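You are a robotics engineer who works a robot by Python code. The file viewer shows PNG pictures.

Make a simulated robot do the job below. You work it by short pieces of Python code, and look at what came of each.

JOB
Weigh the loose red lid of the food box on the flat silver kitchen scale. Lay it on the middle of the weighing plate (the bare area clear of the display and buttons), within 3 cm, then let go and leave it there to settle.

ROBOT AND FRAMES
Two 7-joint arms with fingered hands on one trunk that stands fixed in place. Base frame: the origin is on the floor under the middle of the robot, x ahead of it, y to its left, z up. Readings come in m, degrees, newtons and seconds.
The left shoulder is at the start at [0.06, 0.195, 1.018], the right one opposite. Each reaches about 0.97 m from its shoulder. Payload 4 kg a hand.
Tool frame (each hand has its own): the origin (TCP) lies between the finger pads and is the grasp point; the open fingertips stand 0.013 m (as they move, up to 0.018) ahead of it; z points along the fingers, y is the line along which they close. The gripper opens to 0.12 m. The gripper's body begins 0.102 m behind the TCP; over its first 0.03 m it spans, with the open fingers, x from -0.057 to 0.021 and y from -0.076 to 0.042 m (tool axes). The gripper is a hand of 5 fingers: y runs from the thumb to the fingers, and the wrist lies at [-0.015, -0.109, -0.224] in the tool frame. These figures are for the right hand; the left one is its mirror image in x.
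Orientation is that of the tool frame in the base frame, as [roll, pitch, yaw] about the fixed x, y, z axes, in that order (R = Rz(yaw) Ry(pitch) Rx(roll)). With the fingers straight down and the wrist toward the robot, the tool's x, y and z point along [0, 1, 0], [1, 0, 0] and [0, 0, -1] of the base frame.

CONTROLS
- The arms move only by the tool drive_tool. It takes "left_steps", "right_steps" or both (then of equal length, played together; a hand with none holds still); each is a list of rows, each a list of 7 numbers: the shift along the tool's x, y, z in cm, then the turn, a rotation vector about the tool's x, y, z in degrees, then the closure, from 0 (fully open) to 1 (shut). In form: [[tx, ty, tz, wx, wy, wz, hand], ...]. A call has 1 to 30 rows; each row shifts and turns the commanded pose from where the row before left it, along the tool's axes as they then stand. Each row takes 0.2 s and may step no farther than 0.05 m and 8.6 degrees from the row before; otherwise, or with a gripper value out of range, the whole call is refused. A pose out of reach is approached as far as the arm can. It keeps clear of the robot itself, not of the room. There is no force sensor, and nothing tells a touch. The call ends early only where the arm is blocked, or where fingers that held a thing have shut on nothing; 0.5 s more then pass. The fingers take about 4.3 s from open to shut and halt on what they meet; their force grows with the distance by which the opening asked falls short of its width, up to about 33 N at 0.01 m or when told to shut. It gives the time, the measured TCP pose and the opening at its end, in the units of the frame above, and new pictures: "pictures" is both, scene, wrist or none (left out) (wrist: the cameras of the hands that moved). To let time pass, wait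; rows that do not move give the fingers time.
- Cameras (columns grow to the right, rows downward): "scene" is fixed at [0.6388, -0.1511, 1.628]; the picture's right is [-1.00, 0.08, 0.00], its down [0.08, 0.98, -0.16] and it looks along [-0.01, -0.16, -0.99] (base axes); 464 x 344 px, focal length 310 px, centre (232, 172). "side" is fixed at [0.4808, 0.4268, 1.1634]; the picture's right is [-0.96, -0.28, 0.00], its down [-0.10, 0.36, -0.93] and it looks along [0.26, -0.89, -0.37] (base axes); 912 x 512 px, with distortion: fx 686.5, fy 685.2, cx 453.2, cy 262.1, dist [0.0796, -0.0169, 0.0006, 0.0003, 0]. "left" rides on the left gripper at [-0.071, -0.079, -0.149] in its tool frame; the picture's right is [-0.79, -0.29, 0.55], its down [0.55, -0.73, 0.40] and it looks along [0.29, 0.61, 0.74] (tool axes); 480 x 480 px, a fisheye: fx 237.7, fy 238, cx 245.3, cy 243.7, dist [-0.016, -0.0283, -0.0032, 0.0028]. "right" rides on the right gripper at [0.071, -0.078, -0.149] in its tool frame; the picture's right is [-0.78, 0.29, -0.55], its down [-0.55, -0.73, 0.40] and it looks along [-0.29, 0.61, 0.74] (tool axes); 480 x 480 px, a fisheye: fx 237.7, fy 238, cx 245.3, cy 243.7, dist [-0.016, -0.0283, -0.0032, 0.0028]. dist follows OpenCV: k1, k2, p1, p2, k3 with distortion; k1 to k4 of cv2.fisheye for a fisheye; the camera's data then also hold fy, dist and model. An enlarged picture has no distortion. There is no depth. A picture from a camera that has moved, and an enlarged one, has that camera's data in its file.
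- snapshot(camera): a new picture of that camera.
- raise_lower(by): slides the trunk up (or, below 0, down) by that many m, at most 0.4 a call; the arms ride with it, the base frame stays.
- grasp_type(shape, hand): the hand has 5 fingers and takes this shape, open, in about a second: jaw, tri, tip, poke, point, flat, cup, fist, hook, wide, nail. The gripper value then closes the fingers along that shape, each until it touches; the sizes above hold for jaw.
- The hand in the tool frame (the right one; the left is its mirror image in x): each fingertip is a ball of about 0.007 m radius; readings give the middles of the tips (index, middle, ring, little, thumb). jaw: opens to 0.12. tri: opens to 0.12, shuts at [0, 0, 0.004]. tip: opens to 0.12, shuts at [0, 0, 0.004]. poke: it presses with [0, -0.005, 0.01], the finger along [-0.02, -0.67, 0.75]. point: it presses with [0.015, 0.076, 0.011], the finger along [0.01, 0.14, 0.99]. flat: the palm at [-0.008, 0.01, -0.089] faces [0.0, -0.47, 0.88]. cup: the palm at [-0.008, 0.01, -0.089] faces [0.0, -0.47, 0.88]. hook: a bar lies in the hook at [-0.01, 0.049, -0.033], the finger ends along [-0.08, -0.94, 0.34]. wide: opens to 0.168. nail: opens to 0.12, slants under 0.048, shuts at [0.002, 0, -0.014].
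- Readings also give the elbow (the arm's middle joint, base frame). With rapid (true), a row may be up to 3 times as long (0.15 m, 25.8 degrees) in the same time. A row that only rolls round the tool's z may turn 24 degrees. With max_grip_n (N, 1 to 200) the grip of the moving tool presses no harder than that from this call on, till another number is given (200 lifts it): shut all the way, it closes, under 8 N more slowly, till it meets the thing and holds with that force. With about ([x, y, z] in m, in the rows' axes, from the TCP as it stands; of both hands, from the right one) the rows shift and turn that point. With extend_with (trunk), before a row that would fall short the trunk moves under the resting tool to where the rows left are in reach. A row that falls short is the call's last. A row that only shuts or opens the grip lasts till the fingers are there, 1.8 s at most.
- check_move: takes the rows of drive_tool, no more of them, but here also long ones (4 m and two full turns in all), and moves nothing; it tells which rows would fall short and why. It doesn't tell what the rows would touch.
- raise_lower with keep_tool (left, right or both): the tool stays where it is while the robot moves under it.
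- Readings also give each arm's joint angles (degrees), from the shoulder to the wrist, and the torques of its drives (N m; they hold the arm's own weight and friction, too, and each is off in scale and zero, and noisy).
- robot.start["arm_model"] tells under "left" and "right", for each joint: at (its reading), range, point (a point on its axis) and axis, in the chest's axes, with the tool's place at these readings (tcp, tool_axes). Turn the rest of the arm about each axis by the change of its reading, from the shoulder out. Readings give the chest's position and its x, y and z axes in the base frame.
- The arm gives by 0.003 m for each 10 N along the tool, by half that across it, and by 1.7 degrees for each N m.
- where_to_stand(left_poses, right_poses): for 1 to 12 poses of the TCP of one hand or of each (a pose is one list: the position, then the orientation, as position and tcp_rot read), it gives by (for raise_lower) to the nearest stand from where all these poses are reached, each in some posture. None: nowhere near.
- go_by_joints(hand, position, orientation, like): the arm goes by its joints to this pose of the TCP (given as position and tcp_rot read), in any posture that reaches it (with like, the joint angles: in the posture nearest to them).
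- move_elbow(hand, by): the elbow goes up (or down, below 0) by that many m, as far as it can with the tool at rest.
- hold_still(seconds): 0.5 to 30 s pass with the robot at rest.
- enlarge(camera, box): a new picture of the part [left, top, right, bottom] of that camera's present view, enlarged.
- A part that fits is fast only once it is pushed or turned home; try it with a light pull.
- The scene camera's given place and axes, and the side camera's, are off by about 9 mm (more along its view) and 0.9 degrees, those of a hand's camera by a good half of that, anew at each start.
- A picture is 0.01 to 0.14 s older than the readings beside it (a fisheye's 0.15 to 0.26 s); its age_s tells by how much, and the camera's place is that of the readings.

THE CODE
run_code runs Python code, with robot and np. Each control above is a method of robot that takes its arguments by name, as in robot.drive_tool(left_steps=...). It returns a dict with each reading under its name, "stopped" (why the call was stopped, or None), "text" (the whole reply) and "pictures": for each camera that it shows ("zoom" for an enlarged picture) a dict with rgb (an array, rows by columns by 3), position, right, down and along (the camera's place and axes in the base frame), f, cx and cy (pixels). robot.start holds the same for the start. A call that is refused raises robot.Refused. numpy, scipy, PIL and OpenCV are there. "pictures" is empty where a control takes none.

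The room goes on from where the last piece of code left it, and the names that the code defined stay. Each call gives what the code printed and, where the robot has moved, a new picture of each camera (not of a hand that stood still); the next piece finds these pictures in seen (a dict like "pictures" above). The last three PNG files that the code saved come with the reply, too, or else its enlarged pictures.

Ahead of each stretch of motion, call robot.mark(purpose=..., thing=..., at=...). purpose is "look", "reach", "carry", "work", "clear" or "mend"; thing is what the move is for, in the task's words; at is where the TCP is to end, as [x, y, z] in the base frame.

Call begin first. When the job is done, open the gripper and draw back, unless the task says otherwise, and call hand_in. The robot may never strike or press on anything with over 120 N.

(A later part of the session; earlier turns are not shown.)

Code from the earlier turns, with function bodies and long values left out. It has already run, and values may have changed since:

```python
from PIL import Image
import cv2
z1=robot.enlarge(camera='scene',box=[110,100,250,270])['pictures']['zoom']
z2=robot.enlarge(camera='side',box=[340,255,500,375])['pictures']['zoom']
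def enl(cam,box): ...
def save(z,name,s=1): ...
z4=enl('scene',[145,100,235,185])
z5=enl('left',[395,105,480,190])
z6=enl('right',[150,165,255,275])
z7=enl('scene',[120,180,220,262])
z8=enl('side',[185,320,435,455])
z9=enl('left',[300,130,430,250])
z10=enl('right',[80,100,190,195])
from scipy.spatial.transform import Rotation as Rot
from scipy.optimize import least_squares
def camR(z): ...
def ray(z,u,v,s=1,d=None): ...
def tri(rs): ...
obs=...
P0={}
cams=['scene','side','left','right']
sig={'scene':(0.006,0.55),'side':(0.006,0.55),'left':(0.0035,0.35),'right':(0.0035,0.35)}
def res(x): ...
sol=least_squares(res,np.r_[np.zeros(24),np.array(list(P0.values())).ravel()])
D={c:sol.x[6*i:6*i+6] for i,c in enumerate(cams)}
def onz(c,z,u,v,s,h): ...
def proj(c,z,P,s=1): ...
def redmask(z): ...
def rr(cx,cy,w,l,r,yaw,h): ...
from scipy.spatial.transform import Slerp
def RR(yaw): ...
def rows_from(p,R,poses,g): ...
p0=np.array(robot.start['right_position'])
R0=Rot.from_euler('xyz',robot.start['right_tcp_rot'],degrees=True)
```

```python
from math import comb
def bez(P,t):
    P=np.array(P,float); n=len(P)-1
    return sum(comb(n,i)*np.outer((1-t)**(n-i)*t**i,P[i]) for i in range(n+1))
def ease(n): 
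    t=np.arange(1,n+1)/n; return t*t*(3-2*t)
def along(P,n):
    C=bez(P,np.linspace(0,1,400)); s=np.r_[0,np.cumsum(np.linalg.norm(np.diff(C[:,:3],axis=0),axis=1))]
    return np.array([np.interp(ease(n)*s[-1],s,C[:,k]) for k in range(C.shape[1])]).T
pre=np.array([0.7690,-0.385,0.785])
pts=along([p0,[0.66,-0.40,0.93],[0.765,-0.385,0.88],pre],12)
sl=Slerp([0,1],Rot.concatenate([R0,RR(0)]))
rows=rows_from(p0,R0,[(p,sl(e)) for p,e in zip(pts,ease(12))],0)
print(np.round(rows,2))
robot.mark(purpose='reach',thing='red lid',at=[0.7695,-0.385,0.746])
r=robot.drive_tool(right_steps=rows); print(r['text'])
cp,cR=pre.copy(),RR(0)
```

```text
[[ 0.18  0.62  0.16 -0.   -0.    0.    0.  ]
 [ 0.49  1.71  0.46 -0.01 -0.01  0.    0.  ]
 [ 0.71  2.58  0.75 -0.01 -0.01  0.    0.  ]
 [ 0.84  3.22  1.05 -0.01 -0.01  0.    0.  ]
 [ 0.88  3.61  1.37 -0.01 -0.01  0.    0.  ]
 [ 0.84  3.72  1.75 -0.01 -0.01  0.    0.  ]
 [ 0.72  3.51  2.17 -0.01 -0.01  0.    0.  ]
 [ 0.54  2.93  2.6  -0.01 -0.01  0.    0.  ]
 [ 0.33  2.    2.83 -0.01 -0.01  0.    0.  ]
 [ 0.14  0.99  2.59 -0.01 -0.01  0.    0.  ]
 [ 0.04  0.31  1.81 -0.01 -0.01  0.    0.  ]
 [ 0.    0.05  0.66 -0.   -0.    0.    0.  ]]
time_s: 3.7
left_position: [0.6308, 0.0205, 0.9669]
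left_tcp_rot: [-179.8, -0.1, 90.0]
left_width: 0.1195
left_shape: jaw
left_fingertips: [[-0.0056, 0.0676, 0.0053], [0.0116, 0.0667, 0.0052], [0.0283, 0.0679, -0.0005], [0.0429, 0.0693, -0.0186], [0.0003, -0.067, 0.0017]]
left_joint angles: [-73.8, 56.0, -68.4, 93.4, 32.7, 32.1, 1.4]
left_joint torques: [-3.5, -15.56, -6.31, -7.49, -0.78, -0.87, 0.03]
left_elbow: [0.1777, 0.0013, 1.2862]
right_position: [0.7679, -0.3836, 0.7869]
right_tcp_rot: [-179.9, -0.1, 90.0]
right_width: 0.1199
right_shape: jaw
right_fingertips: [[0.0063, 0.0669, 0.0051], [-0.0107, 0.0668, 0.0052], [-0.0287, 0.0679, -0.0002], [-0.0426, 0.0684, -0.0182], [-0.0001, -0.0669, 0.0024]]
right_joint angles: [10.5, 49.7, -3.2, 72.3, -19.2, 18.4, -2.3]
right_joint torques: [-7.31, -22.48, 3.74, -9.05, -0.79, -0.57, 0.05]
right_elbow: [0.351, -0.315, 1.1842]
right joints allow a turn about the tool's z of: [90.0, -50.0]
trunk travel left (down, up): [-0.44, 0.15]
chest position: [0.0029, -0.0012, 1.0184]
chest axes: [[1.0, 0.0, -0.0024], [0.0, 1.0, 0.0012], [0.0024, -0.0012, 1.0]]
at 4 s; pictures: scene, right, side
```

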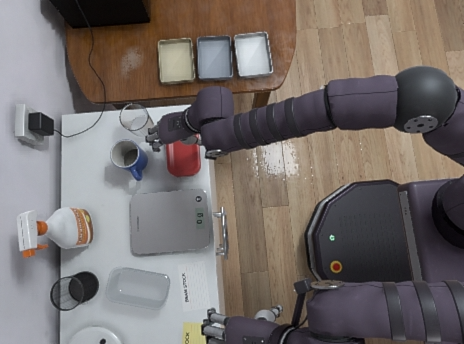

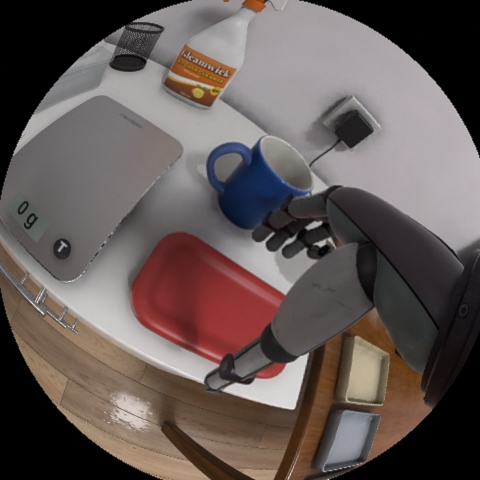

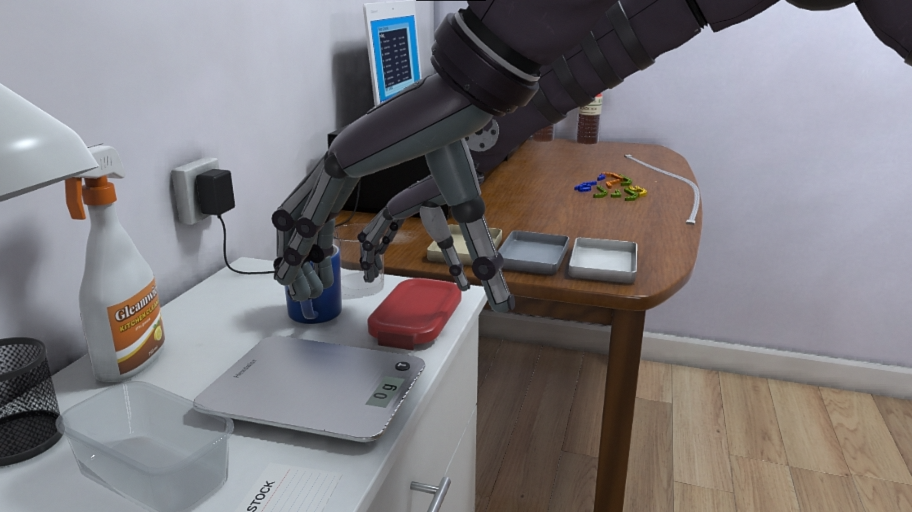

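```python
def tips(r): return Rot.from_euler('xyz',r['right_tcp_rot'],degrees=True).apply(r['right_fingertips'])+r['right_position']
def overlay(c,z,s,name,r,polys):
    im=cv2.resize(z['rgb'].astype(np.uint8),None,fx=s,fy=s,interpolation=cv2.INTER_CUBIC)
    for P,col in polys: cv2.polylines(im,[proj(c,z,P,s).round().astype(np.int32)],True,col,1)
    if r is not None:
        for u,v in proj(c,z,tips(r),s): cv2.circle(im,(int(u),int(v)),3,(0,255,255),-1)
    Image.fromarray(im).save(name)
lidp=[(rr(0.7695,-0.391,0.098,0.17,0.028,0,h),col) for h,col in [(0.736,(0,255,0)),(0.750,(255,255,0))]]
za=enl('side',[330,215,510,355]); overlay('side',za,1,'a.png',r,lidp)
zb=enl('right',[120,190,340,400]); overlay('right',zb,2,'b.png',r,lidp)
zc=enl('scene',[105,95,225,185]); overlay('scene',zc,2,'c.png',r,lidp)
print(tips(r))
```

```text
[[ 0.834791   -0.3772909   0.78169425]
 [ 0.83469082 -0.3942907   0.78156475]
 [ 0.83580025 -0.4123001   0.7869314 ]
 [ 0.83633166 -0.42623149  0.80490621]
 [ 0.70099591 -0.38369601  0.7846166 ]]
at 4 s; pictures: a.png, b.png, c.png
```

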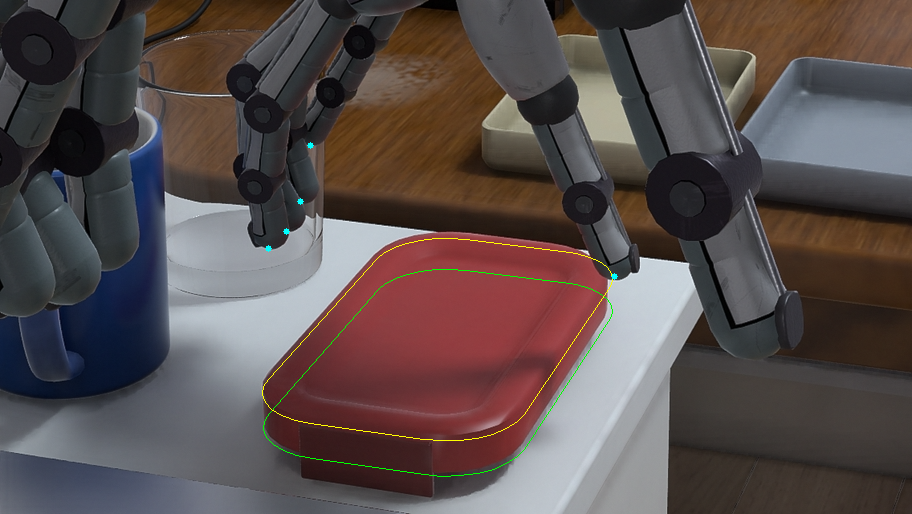

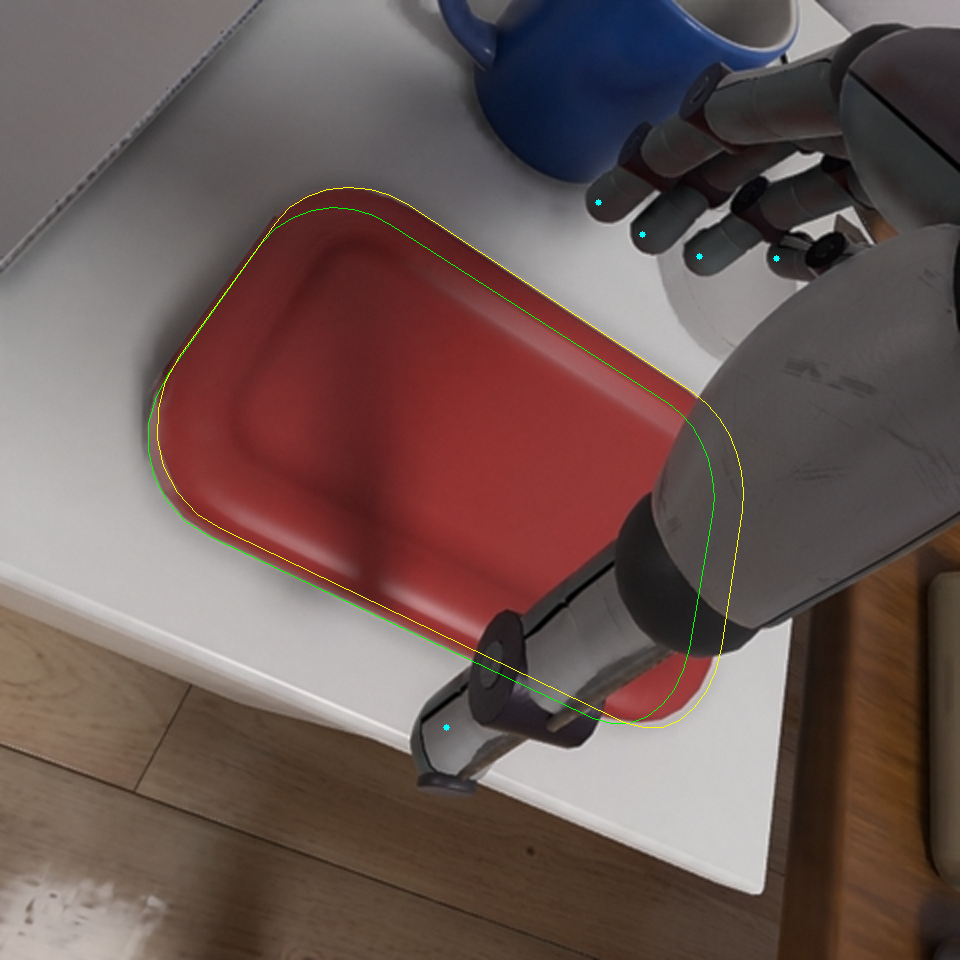

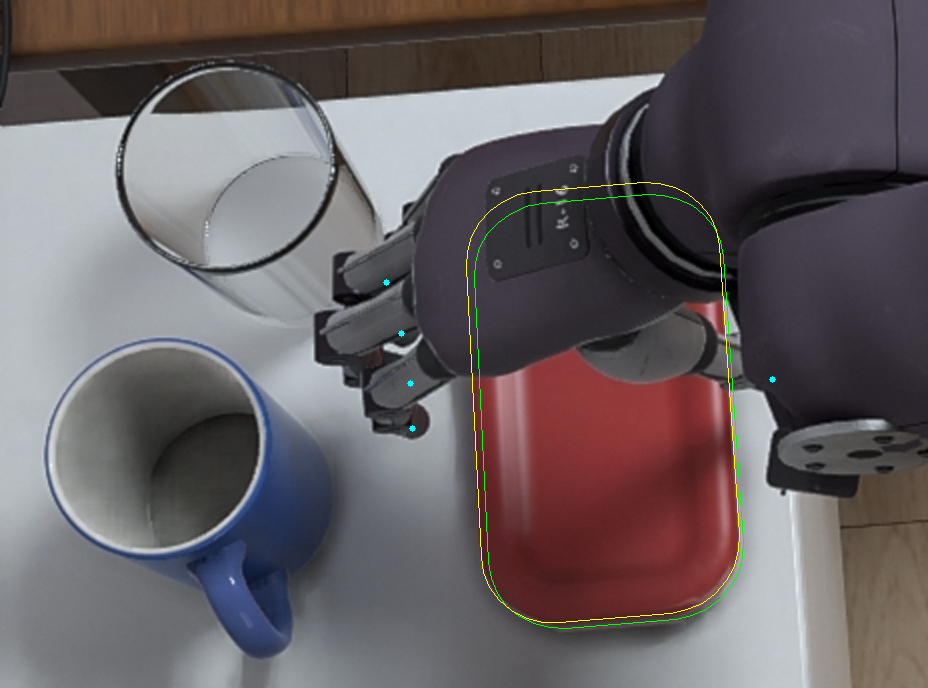

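```python
def go(poses,g,**kw):
    global cp,cR
    r=robot.drive_tool(right_steps=rows_from(cp,cR,poses,g),**kw)
    cp,cR=np.array(poses[-1][0],float),poses[-1][1]
    print('\n'.join(l for l in r['text'].split('\n') if not l.startswith('left_')), r['stopped'])
    return r
gp=np.array([0.7700,-0.3865,0.7430])
poses=[(cp+(gp-cp)*e,RR(0)) for e in ease(4)]+[(gp,RR(0))]*2
robot.mark(purpose='reach',thing='red lid',at=gp.tolist())
r=go(poses,[0,0,0,0,0,1],max_grip_n=12)
print(tips(r))
za=enl('side',[330,215,510,355]); overlay('side',za,1,'a.png',r,lidp)
zb=enl('right',[90,160,340,400]); overlay('right',zb,2,'b.png',r,lidp)
```

```text
time_s: 6.8
right_position: [0.7688, -0.3854, 0.746]
right_tcp_rot: [-179.9, -0.1, 90.0]
right_width: 0.0937
right_shape: jaw
right_fingertips: [[0.0056, 0.0541, 0.0047], [-0.0113, 0.0547, 0.0042], [-0.0277, 0.0552, 0.0003], [-0.0426, 0.0517, -0.0142], [0.001, -0.0535, 0.0046]]
right_joint angles: [11.8, 53.8, -3.3, 71.1, -19.3, 15.3, -2.7]
right_joint torques: [-7.09, -22.22, 3.24, -8.94, -0.79, -0.72, -0.04]
right_elbow: [0.3605, -0.3176, 1.1629]
right joints allow a turn about the tool's z of: [90.0, -50.0]
trunk travel left (down, up): [-0.44, 0.15]
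chest position: [0.0029, -0.0013, 1.0184]
chest axes: [[1.0, 0.0, -0.0025], [0.0, 1.0, 0.0013], [0.0025, -0.0013, 1.0]] None
[[ 0.82289171 -0.37979164  0.74121537]
 [ 0.82349259 -0.39669249  0.74168482]
 [ 0.82399939 -0.41309927  0.74555531]
 [ 0.8205247  -0.42802456  0.76003537]
 [ 0.71529205 -0.38439214  0.74149513]]
at 7 s; pictures: scene, right, side, a.png, b.png
```

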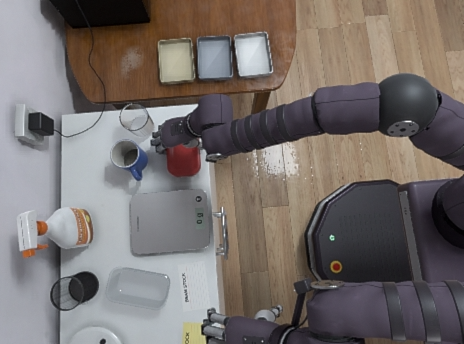

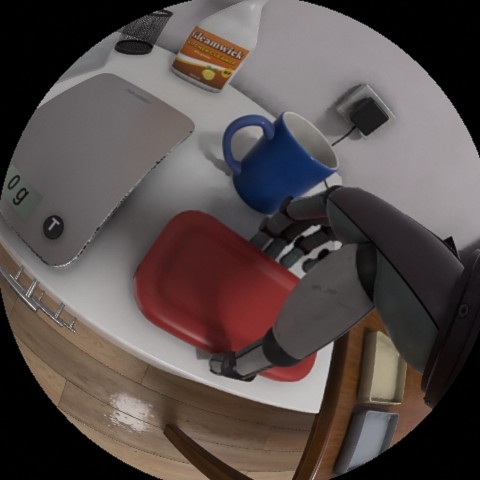

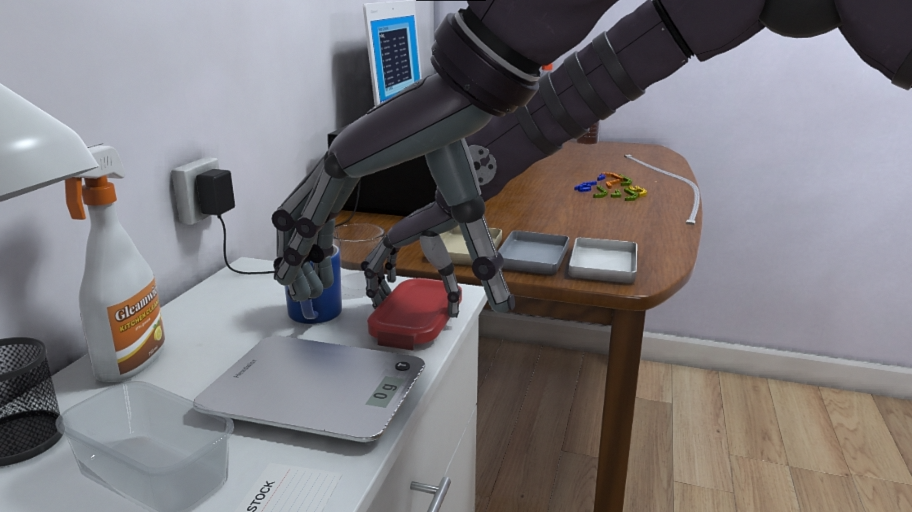

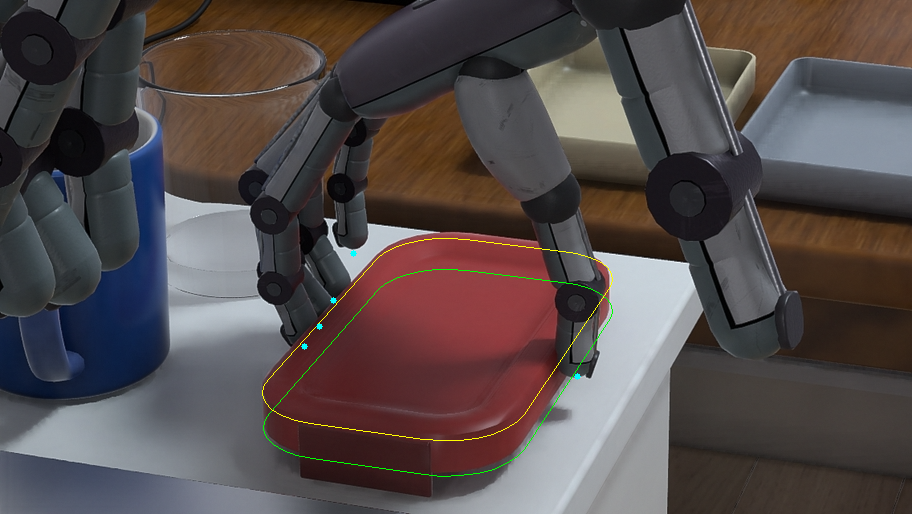

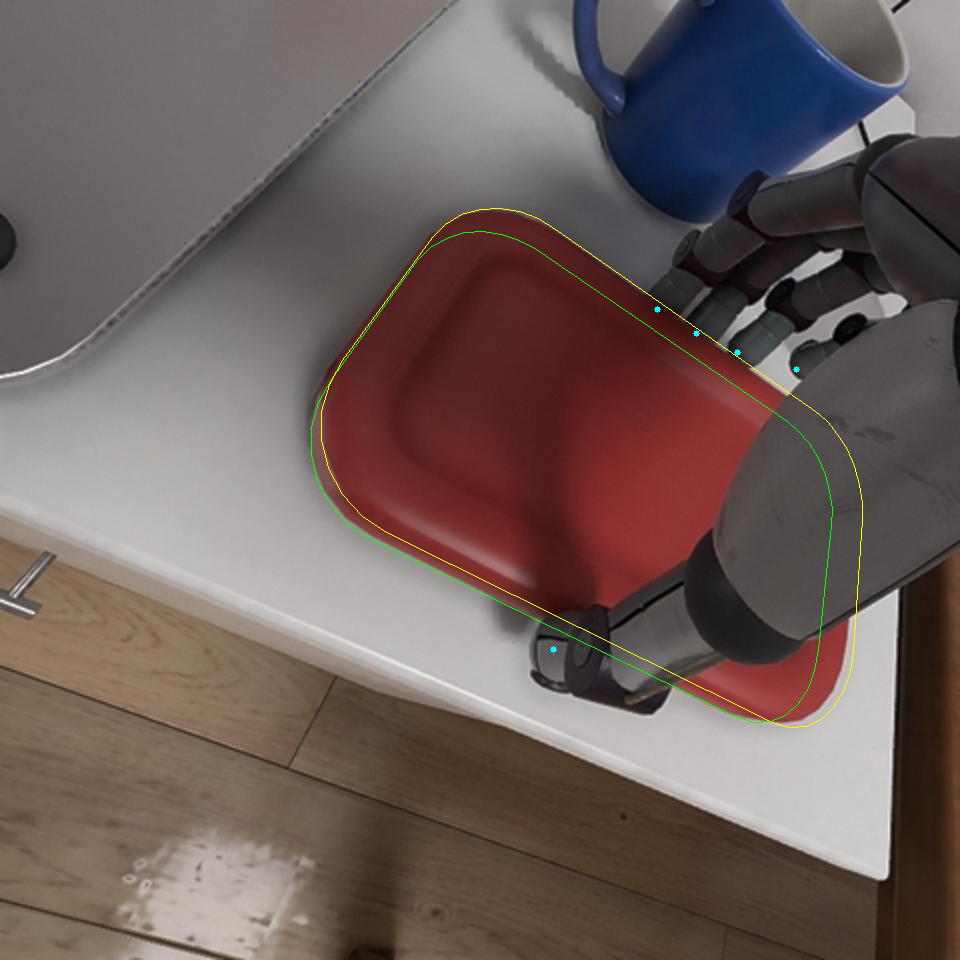

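```python
hdl=onz('scene',zc,262,657,2,0.78); print('handle tip',hdl)
off=np.array([-0.0005,-0.004,0]); YAW=-50
goal=np.array([0.838,-0.1814,0])-Rot.from_euler('z',YAW,degrees=True).apply(off); goal[2]=gp[2]+0.0175
hov=goal+[0,0,0.02]
N=16
pts=along([gp,gp+[0,0,0.075],[0.762,-0.36,0.815],[0.775,-0.22,0.81],hov+[-0.005,0,0.035],hov],N)
t=np.clip((np.arange(1,N+1)-4)/(N-5),0,1); yw=YAW*t*t*(3-2*t)
poses=[(p,RR(y)) for p,y in zip(pts,yw)]
mug=np.array([0.916,-0.370]); gl=np.array([0.888,-0.469])
H=mug+np.linspace(0,1,10)[:,None]*(hdl[:2]-mug)
for p,y in zip(pts,yw):
    c=p+Rot.from_euler('z',y,degrees=True).apply(off); O=rr(c[0],c[1],0.098,0.172,0.028,y,0)[:,:2]
    O=np.vstack([O+(np.roll(O,1,0)-O)*k for k in np.linspace(0,1,12)])
    F=(RR(y).apply([[0.015,0.068,0],[-0.011,0.078,0],[-0.035,0.072,0],[-0.05,0.062,0]])+p)[:,:2]
    A=np.vstack([O,F])
    print(p.round(3),round(y,1),'mug',round(np.linalg.norm(A-mug,axis=1).min()-0.04,3),'handle',round(min(np.linalg.norm(A-h,axis=1).min() for h in H)-0.007,3),'glass',round(np.linalg.norm(A-gl,axis=1).min()-0.04,3))
print(robot.check_move(right_steps=rows_from(cp,cR,poses+[(goal,RR(YAW))],1))['text'])
```

```text
handle tip [ 0.89342062 -0.29729778  0.78      ]
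[ 0.77  -0.386  0.746] -0.0 mug 0.033 handle 0.066 glass 0.025
[ 0.77  -0.386  0.755] -0.0 mug 0.033 handle 0.066 glass 0.025
[ 0.77  -0.384  0.769] -0.0 mug 0.033 handle 0.066 glass 0.026
[ 0.769 -0.378  0.785] -0.0 mug 0.031 handle 0.064 glass 0.03
[ 0.769 -0.362  0.799] -1.2 mug 0.029 handle 0.06 glass 0.04
[ 0.771 -0.34   0.806] -4.4 mug 0.029 handle 0.053 glass 0.053
[ 0.775 -0.315  0.809] -9.1 mug 0.033 handle 0.044 glass 0.068
[ 0.781 -0.29   0.811] -15.0 mug 0.04 handle 0.036 glass 0.086
[ 0.788 -0.265  0.811] -21.6 mug 0.047 handle 0.03 glass 0.105
[ 0.797 -0.241  0.81 ] -28.4 mug 0.056 handle 0.027 glass 0.125
[ 0.807 -0.22   0.808] -35.0 mug 0.066 handle 0.03 glass 0.142
[ 0.818 -0.202  0.804] -40.9 mug 0.075 handle 0.036 glass 0.156
[ 0.829 -0.189  0.799] -45.6 mug 0.082 handle 0.041 glass 0.167
[ 0.837 -0.182  0.791] -48.8 mug 0.085 handle 0.045 glass 0.172
[ 0.841 -0.179  0.784] -50.0 mug 0.086 handle 0.045 glass 0.174
[ 0.841 -0.179  0.78 ] -50.0 mug 0.086 handle 0.045 glass 0.174
every row is in reach
right fingertips at the last pose, as now bent (base frame): [[0.879, -0.216, 0.758], [0.867, -0.228, 0.758], [0.854, -0.239, 0.763], [0.841, -0.246, 0.778], [0.807, -0.138, 0.758]]
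at 7 s; pictures: scene, side
```

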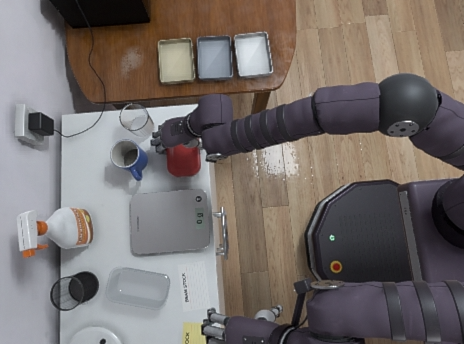

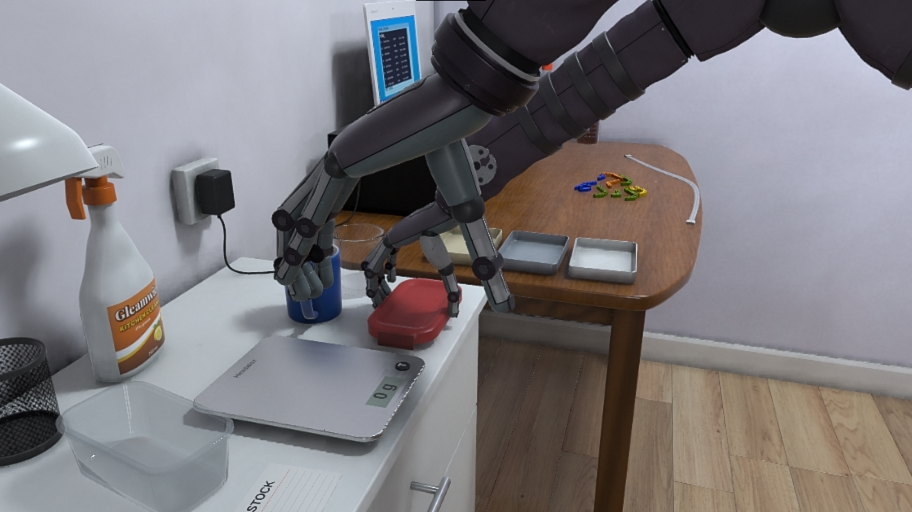

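```python
sd=robot.start['pictures']['side']
m,e=tri([ray(zc,865,454,2,D['scene']),ray(sd,483,135,1,D['side'])]); w=np.array([0.7679,-0.3836,0.7869])+RR(0).apply([-0.015,-0.109,-0.224]); print(m,e,m-w,np.linalg.norm(m-w))
print('disc dia',np.linalg.norm(onz('scene',zc,778,456,2,m[2])-onz('scene',zc,865,454,2,m[2]))*2)
AM=robot.start['arm_model']['right']; CP=np.array(r['chest position'])
def fk(q):
    T=np.eye(4); P=[];A=[]
    for a,p,x,qq in zip(AM['at'],AM['point'],AM['axis'],q):
        p=np.array(p);x=np.array(x); P.append(T[:3,:3]@p+T[:3,3]+CP); A.append(T[:3,:3]@x)
        R=Rot.from_rotvec(x/np.linalg.norm(x)*np.radians(qq-a)).as_matrix(); M=np.eye(4); M[:3,:3]=R; M[:3,3]=p-R@p; T=T@M
    return T[:3,:3]@np.array(AM['tcp'])+T[:3,3]+CP, T[:3,:3]@np.array(AM['tool_axes']).T,P,A
def ik(p,R,q0):
    def f(q):
        a,b,_,_=fk(q); return np.r_[(a-p)*1000,(Rot.from_matrix(b).inv()*R).as_rotvec(degrees=True)*5,(q-q0)*0.05]
    return least_squares(f,q0).x
LT=Rot.from_euler('xyz',r['left_tcp_rot'],degrees=True).apply(list(r['left_fingertips'])+[[-0.015,0.068,-0.015],[-0.015,0.068,-0.04],[-0.015,0.04,-0.08]])+r['left_position']
for Y in (-50,-45,-40,40,45):
    q=np.array(r['right_joint angles']); out=[]
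    for p,y in list(zip(pts,yw))+[(goal,YAW)]:
        q=ik(p,RR(y*Y/YAW),q); _,_,P,A=fk(q); d=LT-P[5]; al=d@A[5]; ra=np.linalg.norm(d-np.outer(al,A[5]),axis=1)
        out.append((np.hypot(np.maximum(al-np.linalg.norm(m-w),0),np.maximum(ra-0.045,0))-0.009).min())
    print(Y,np.round(out[-8:],3),q.round(0))
```

```text
[ 0.65968291 -0.29991025  1.01188   ] [np.float64(2.2), np.float64(2.2)] [0.00078291 0.09868975 0.00098   ] 0.09869771714347075
disc dia 0.0465734904635703
-50 [0.093 0.06  0.035 0.019 0.016 0.012 0.012 0.019] [-20.  87. -42.  33. -13.  52.  74.]
-45 [0.098 0.066 0.041 0.023 0.018 0.016 0.015 0.02 ] [-22.  85. -42.  39. -13.  46.  70.]
-40 [0.103 0.072 0.047 0.029 0.022 0.021 0.02  0.023] [-22.  83. -42.  43. -13.  41.  65.]
40 [0.188 0.175 0.165 0.159 0.157 0.157 0.157 0.157] [  9.  77.  30.  32. -28.  47. -39.]
45 [0.192 0.18  0.171 0.166 0.165 0.165 0.165 0.165] [  8.  83.  43.  19. -37.  57. -46.]
at 7 s; pictures: none, as the robot has not moved
```

```python
YAW=42
goal=np.array([0.837,-0.1814,0])-Rot.from_euler('z',YAW,degrees=True).apply(off); goal[2]=gp[2]+0.0175
hov=goal+[0,0,0.018]
pts=along([gp,gp+[0,0,0.075],[0.762,-0.36,0.815],[0.765,-0.21,0.81],hov+[-0.005,0,0.035],hov],N)
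t=np.clip((np.arange(1,N+1)-5)/(N-6),0,1); yw=YAW*t*t*(3-2*t)
poses=[(p,RR(y)) for p,y in zip(pts,yw)]
for p,y in zip(pts,yw):
    c=p+Rot.from_euler('z',y,degrees=True).apply(off); O=rr(c[0],c[1],0.098,0.172,0.028,y,0)[:,:2]
    O=np.vstack([O+(np.roll(O,1,0)-O)*k for k in np.linspace(0,1,12)])
    F=(RR(y).apply([[0.015,0.068,0],[-0.011,0.078,0],[-0.035,0.072,0],[-0.05,0.062,0]])+p)[:,:2]
    A=np.vstack([O,F])
    print(p.round(3),round(y,1),'mug',round(np.linalg.norm(A-mug,axis=1).min()-0.04,3),'handle',round(min(np.linalg.norm(A-h,axis=1).min() for h in H)-0.007,3),'glass',round(np.linalg.norm(A-gl,axis=1).min()-0.04,3))
print(robot.check_move(right_steps=rows_from(cp,cR,poses+[(goal,RR(YAW))],1))['text'])
```

```text
[ 0.77  -0.386  0.746] 0.0 mug 0.033 handle 0.066 glass 0.025
[ 0.77  -0.386  0.755] 0.0 mug 0.033 handle 0.066 glass 0.025
[ 0.77  -0.384  0.769] 0.0 mug 0.033 handle 0.066 glass 0.026
[ 0.769 -0.377  0.785] 0.0 mug 0.032 handle 0.065 glass 0.031
[ 0.768 -0.361  0.798] 0.0 mug 0.03 handle 0.06 glass 0.041
[ 0.769 -0.339  0.806] 1.2 mug 0.032 handle 0.052 glass 0.051
[ 0.772 -0.314  0.809] 4.4 mug 0.034 handle 0.04 glass 0.063
[ 0.776 -0.288  0.81 ] 9.1 mug 0.042 handle 0.033 glass 0.079
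[ 0.783 -0.263  0.81 ] 14.8 mug 0.043 handle 0.03 glass 0.099
[ 0.791 -0.239  0.809] 21.0 mug 0.048 handle 0.027 glass 0.119
[ 0.8   -0.218  0.807] 27.2 mug 0.059 handle 0.023 glass 0.134
[ 0.811 -0.2    0.803] 32.9 mug 0.07 handle 0.03 glass 0.146
[ 0.822 -0.187  0.797] 37.6 mug 0.074 handle 0.034 glass 0.156
[ 0.83  -0.18   0.789] 40.8 mug 0.075 handle 0.034 glass 0.163
[ 0.834 -0.178  0.782] 42.0 mug 0.075 handle 0.033 glass 0.164
[ 0.835 -0.178  0.778] 42.0 mug 0.075 handle 0.032 glass 0.164
every row is in reach
right fingertips at the last pose, as now bent (base frame): [[0.87, -0.137, 0.758], [0.882, -0.149, 0.758], [0.893, -0.162, 0.763], [0.901, -0.175, 0.778], [0.793, -0.213, 0.759]]
at 7 s; pictures: scene, side
```

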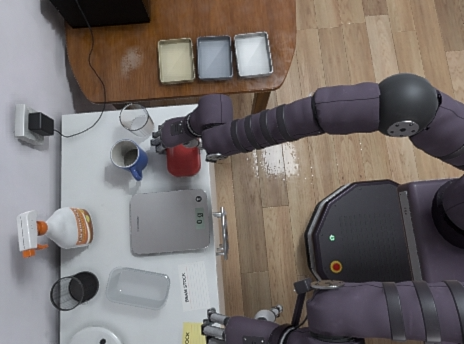

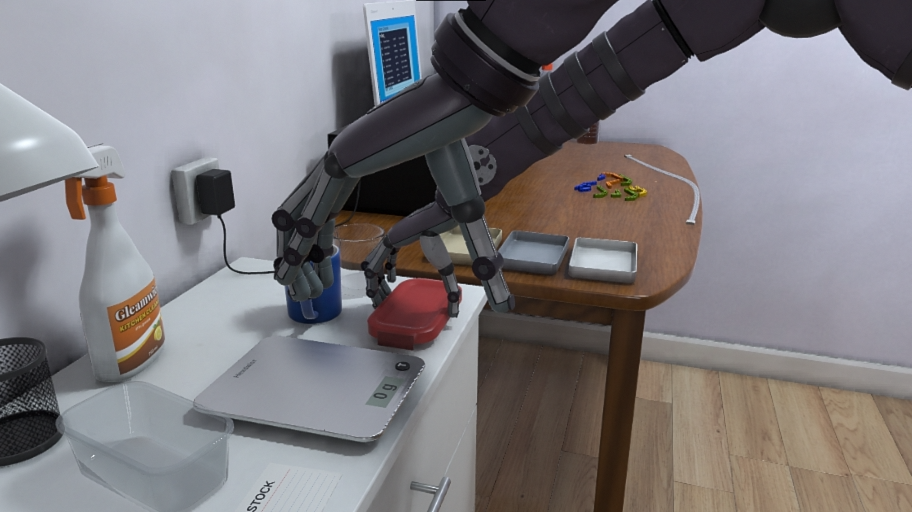

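```python
rg=r
robot.mark(purpose='carry',thing='red lid',at=goal.tolist())
r=go(poses,1)
def held(r):
    Ra=Rot.from_euler('xyz',rg['right_tcp_rot'],degrees=True); Rb=Rot.from_euler('xyz',r['right_tcp_rot'],degrees=True)
    return [((Rb*Ra.inv()).apply(P-rg['right_position'])+r['right_position'],c) for P,c in lidp]
za=enl('side',[185,290,435,455]); overlay('side',za,1,'a.png',r,held(r))
zb=enl('right',[90,160,340,400]); overlay('right',zb,2,'b.png',r,held(r))
zd=enl('left',[300,110,440,250]); overlay('left',zd,2,'c.png',r,held(r))
```

```text
time_s: 10.7
right_position: [0.8338, -0.1788, 0.7801]
right_tcp_rot: [179.8, 0.2, 131.9]
right_width: 0.0938
right_shape: jaw
right_fingertips: [[0.0056, 0.0541, 0.0047], [-0.0113, 0.0547, 0.0042], [-0.0277, 0.0552, 0.0003], [-0.0426, 0.0517, -0.0142], [0.0002, -0.0532, 0.0035]]
right_joint angles: [9.7, 71.2, 29.1, 39.8, -26.4, 46.0, -38.8]
right_joint torques: [-8.2, -24.55, 5.86, -7.0, -0.53, -0.62, 0.05]
right_elbow: [0.4, -0.2609, 1.0802]
right joints allow a turn about the tool's z of: [100.0, 0.0]
trunk travel left (down, up): [-0.44, 0.15]
chest position: [0.0032, -0.0009, 1.0183]
chest axes: [[1.0, 0.0, -0.0027], [0.0, 1.0, 0.0009], [0.0027, -0.0009, 1.0]] None
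at 11 s; pictures: scene, right, side, a.png, b.png, c.png
```

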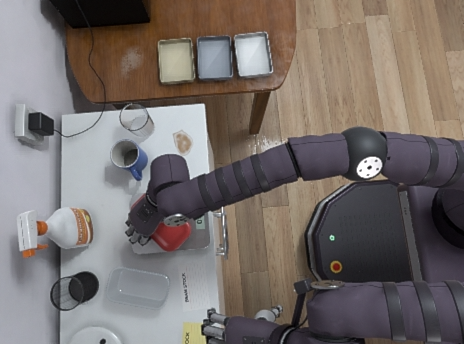

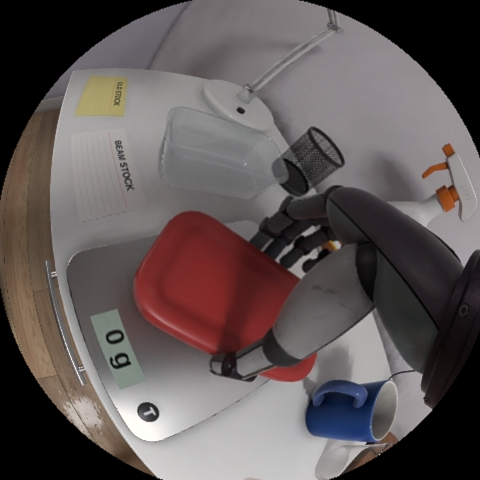

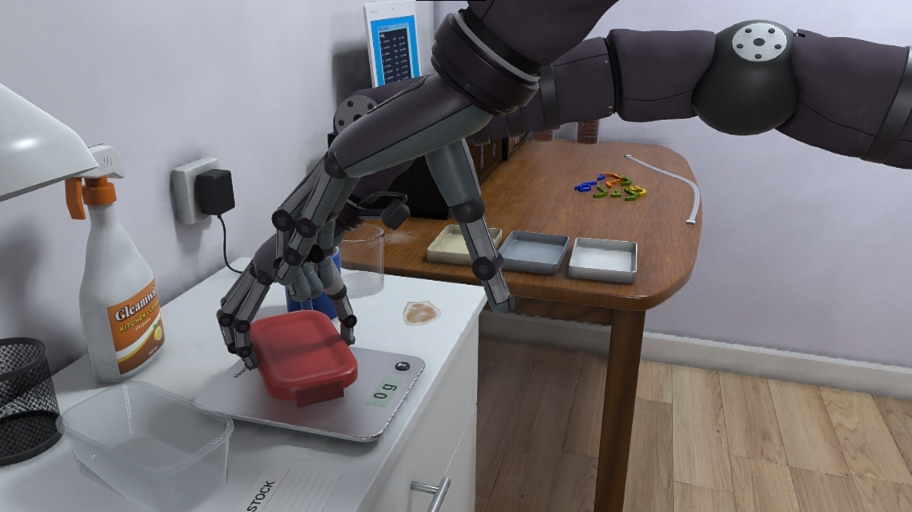

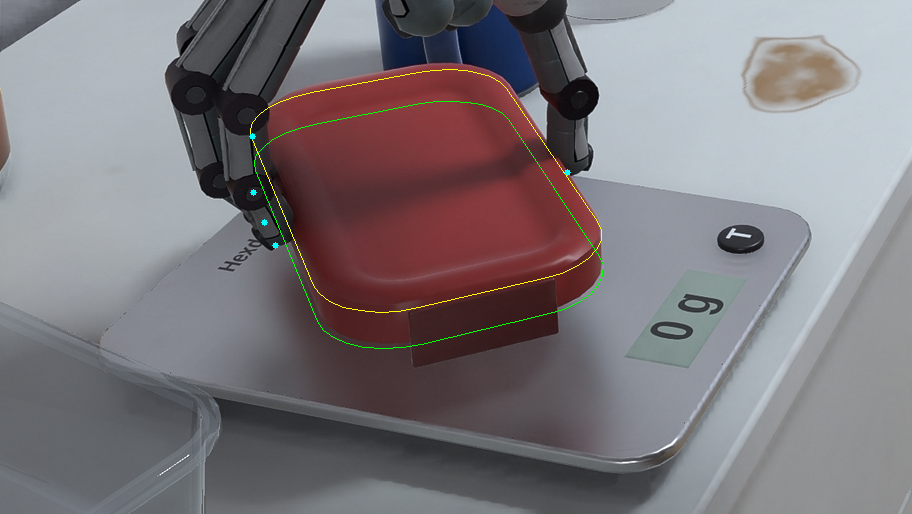

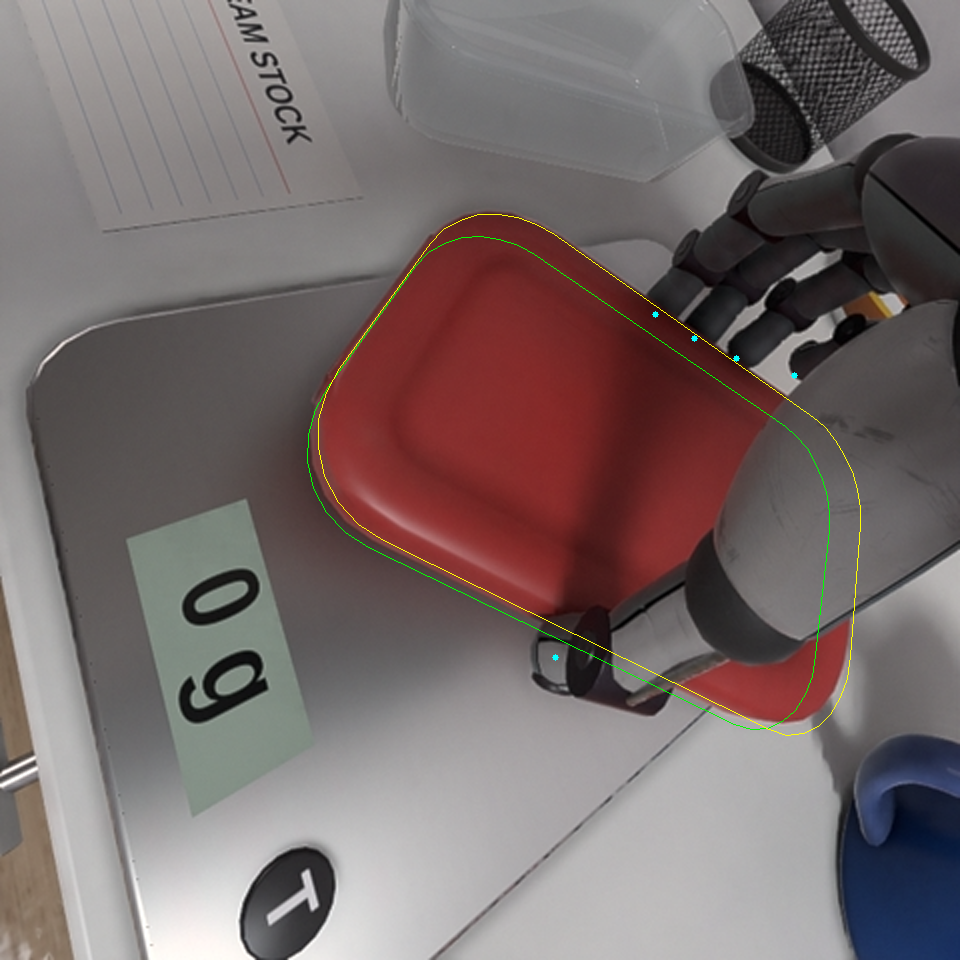

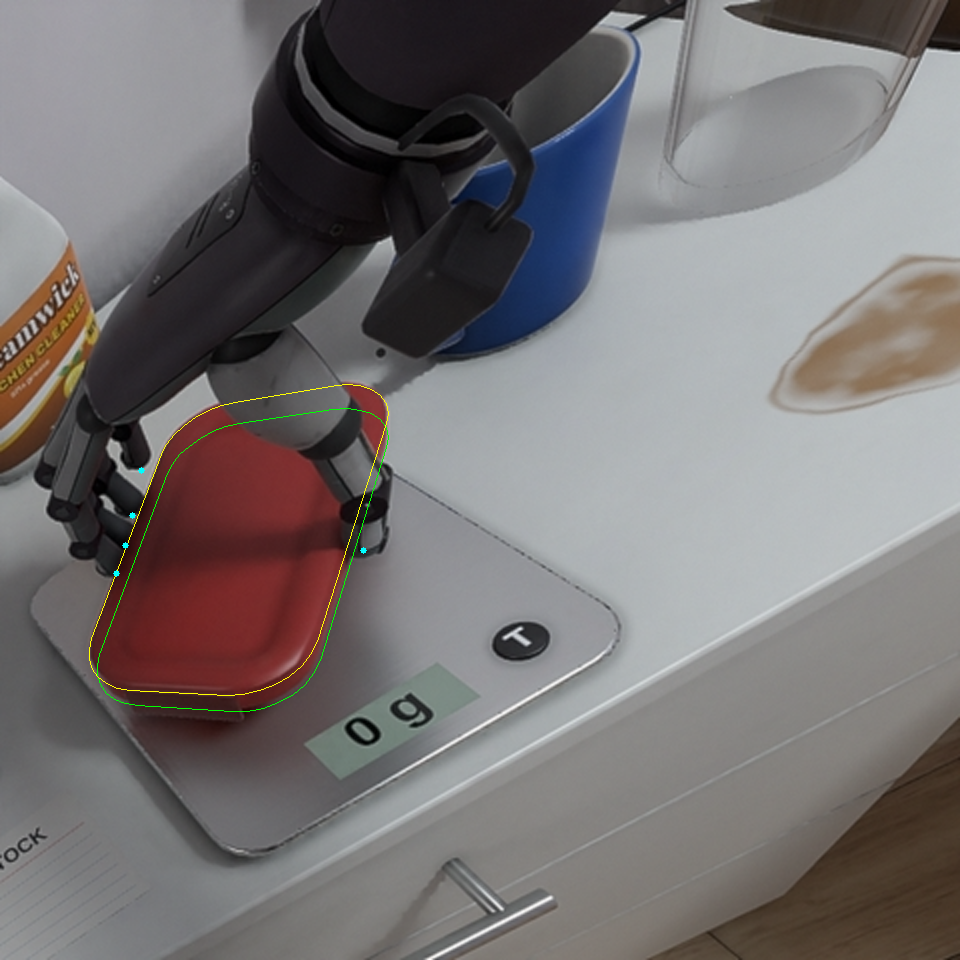

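```python
print(tri([ray(za,558,333,1,D['side']),ray(zd,242,722,2,D['left'])]))
goal=cp+[0,0,-0.0172]
robot.mark(purpose='carry',thing='red lid',at=goal.tolist())
r=go([(cp+(goal-cp)*e,RR(YAW)) for e in ease(4)],1)
za=enl('side',[185,290,435,455]); save(za,'a.png')
```

```text
(array([ 0.76271137, -0.13531099,  0.76156095]), [np.float64(0.2), np.float64(0.2)])
time_s: 12.7
right_position: [0.8342, -0.1766, 0.7637]
right_tcp_rot: [179.8, 0.2, 131.8]
right_width: 0.0945
right_shape: jaw
right_fingertips: [[0.0056, 0.0541, 0.0047], [-0.0113, 0.0547, 0.0042], [-0.0275, 0.0546, 0.0006], [-0.0426, 0.0517, -0.0142], [0.0002, -0.0532, 0.0035]]
right_joint angles: [9.9, 72.6, 28.9, 39.6, -26.5, 44.7, -39.3]
right_joint torques: [-7.11, -23.69, 5.76, -6.52, -0.37, -0.34, -0.05]
right_elbow: [0.4047, -0.2569, 1.0739]
right joints allow a turn about the tool's z of: [100.0, 0.0]
trunk travel left (down, up): [-0.44, 0.15]
chest position: [0.0031, -0.0009, 1.0184]
chest axes: [[1.0, 0.0, -0.0026], [0.0, 1.0, 0.0009], [0.0026, -0.0009, 1.0]] None
at 13 s; pictures: scene, right, side, a.png
```

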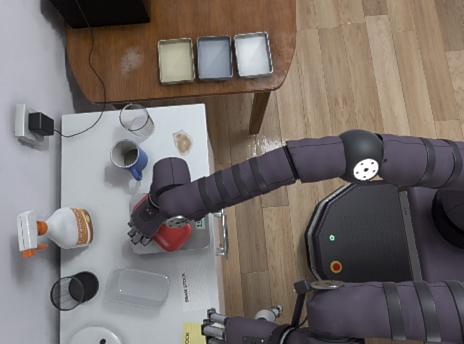

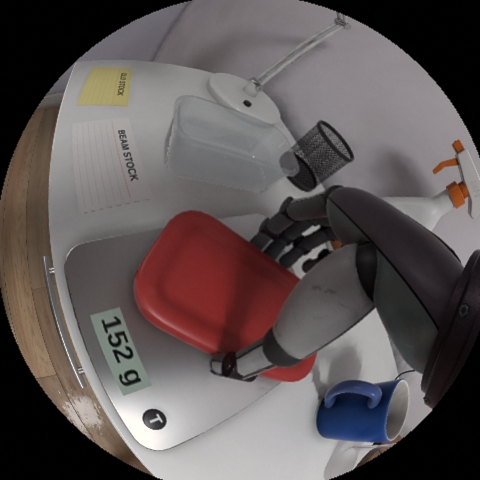

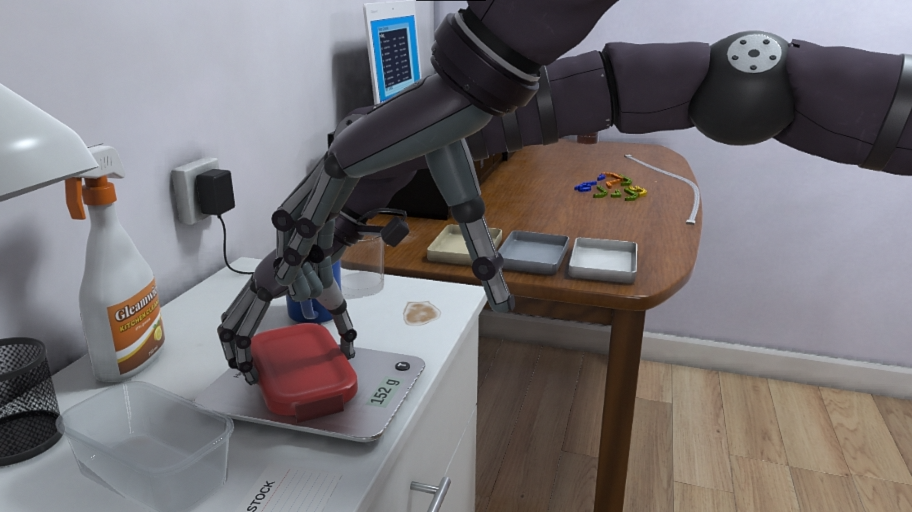

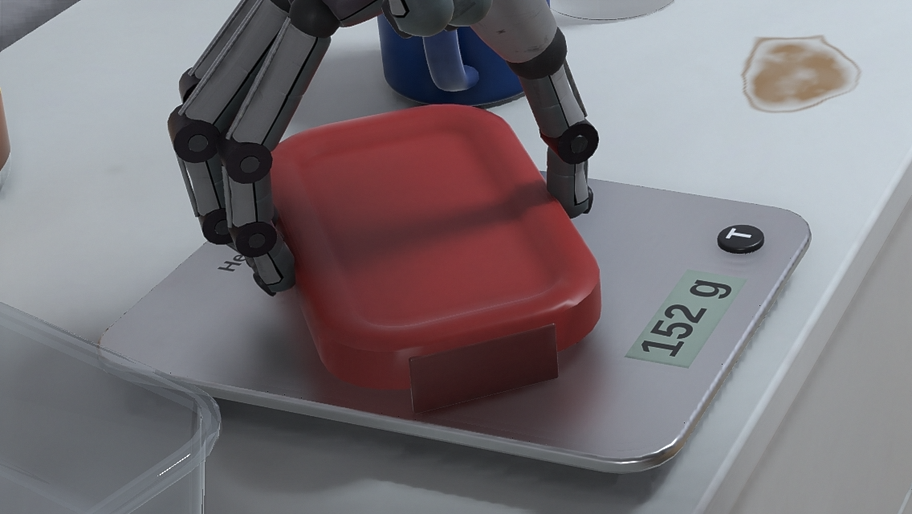

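```python
end=np.array([0.70,-0.29,0.90])
robot.mark(purpose='clear',thing='red lid',at=end.tolist())
n=11
pts=along([cp,cp+[0,0,0.07],cp+[-0.01,-0.005,0.125],end],n)
t=np.clip((np.arange(1,n+1)-3)/(n-3),0,1); yw=YAW-(YAW-15)*t*t*(3-2*t)
poses=[(cp.copy(),cR)]+[(p,RR(y)) for p,y in zip(pts,yw)]
chk=robot.check_move(right_steps=rows_from(cp,cR,poses,0))['text']; print(chk)
if chk.startswith('every row'):
    r=go(poses,0)
    za=enl('side',[185,290,435,455]); save(za,'a.png')
    ze=enl('scene',[120,180,220,262]); save(ze,'b.png',2)
    zd=enl('left',[300,110,440,250]); save(zd,'c.png',2)
```

```text
every row is in reach
right fingertips at the last pose, as now bent (base frame): [[0.749, -0.27, 0.897], [0.755, -0.286, 0.897], [0.759, -0.301, 0.902], [0.76, -0.318, 0.917], [0.647, -0.303, 0.898]]
time_s: 16.4
right_position: [0.6996, -0.2906, 0.9009]
right_tcp_rot: [179.7, 0.0, 105.3]
right_width: 0.1201
right_shape: jaw
right_fingertips: [[0.0056, 0.0667, 0.0048], [-0.0112, 0.068, 0.0049], [-0.027, 0.0679, -0.0004], [-0.0434, 0.0692, -0.018], [-0.0006, -0.0666, 0.0012]]
right_joint angles: [7.0, 29.7, 5.0, 92.2, -19.4, 22.8, -9.7]
right_joint torques: [-6.27, -18.23, 5.3, -8.67, -0.79, -0.62, 0.08]
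right_elbow: [0.2661, -0.3124, 1.2779]
right joints allow a turn about the tool's z of: [50.0, -90.0]
trunk travel left (down, up): [-0.44, 0.15]
chest position: [0.0026, -0.0011, 1.0184]
chest axes: [[1.0, 0.0, -0.0022], [0.0, 1.0, 0.0011], [0.0022, -0.0011, 1.0]] None
at 16 s; pictures: scene, right, side, a.png, b.png, c.png
```

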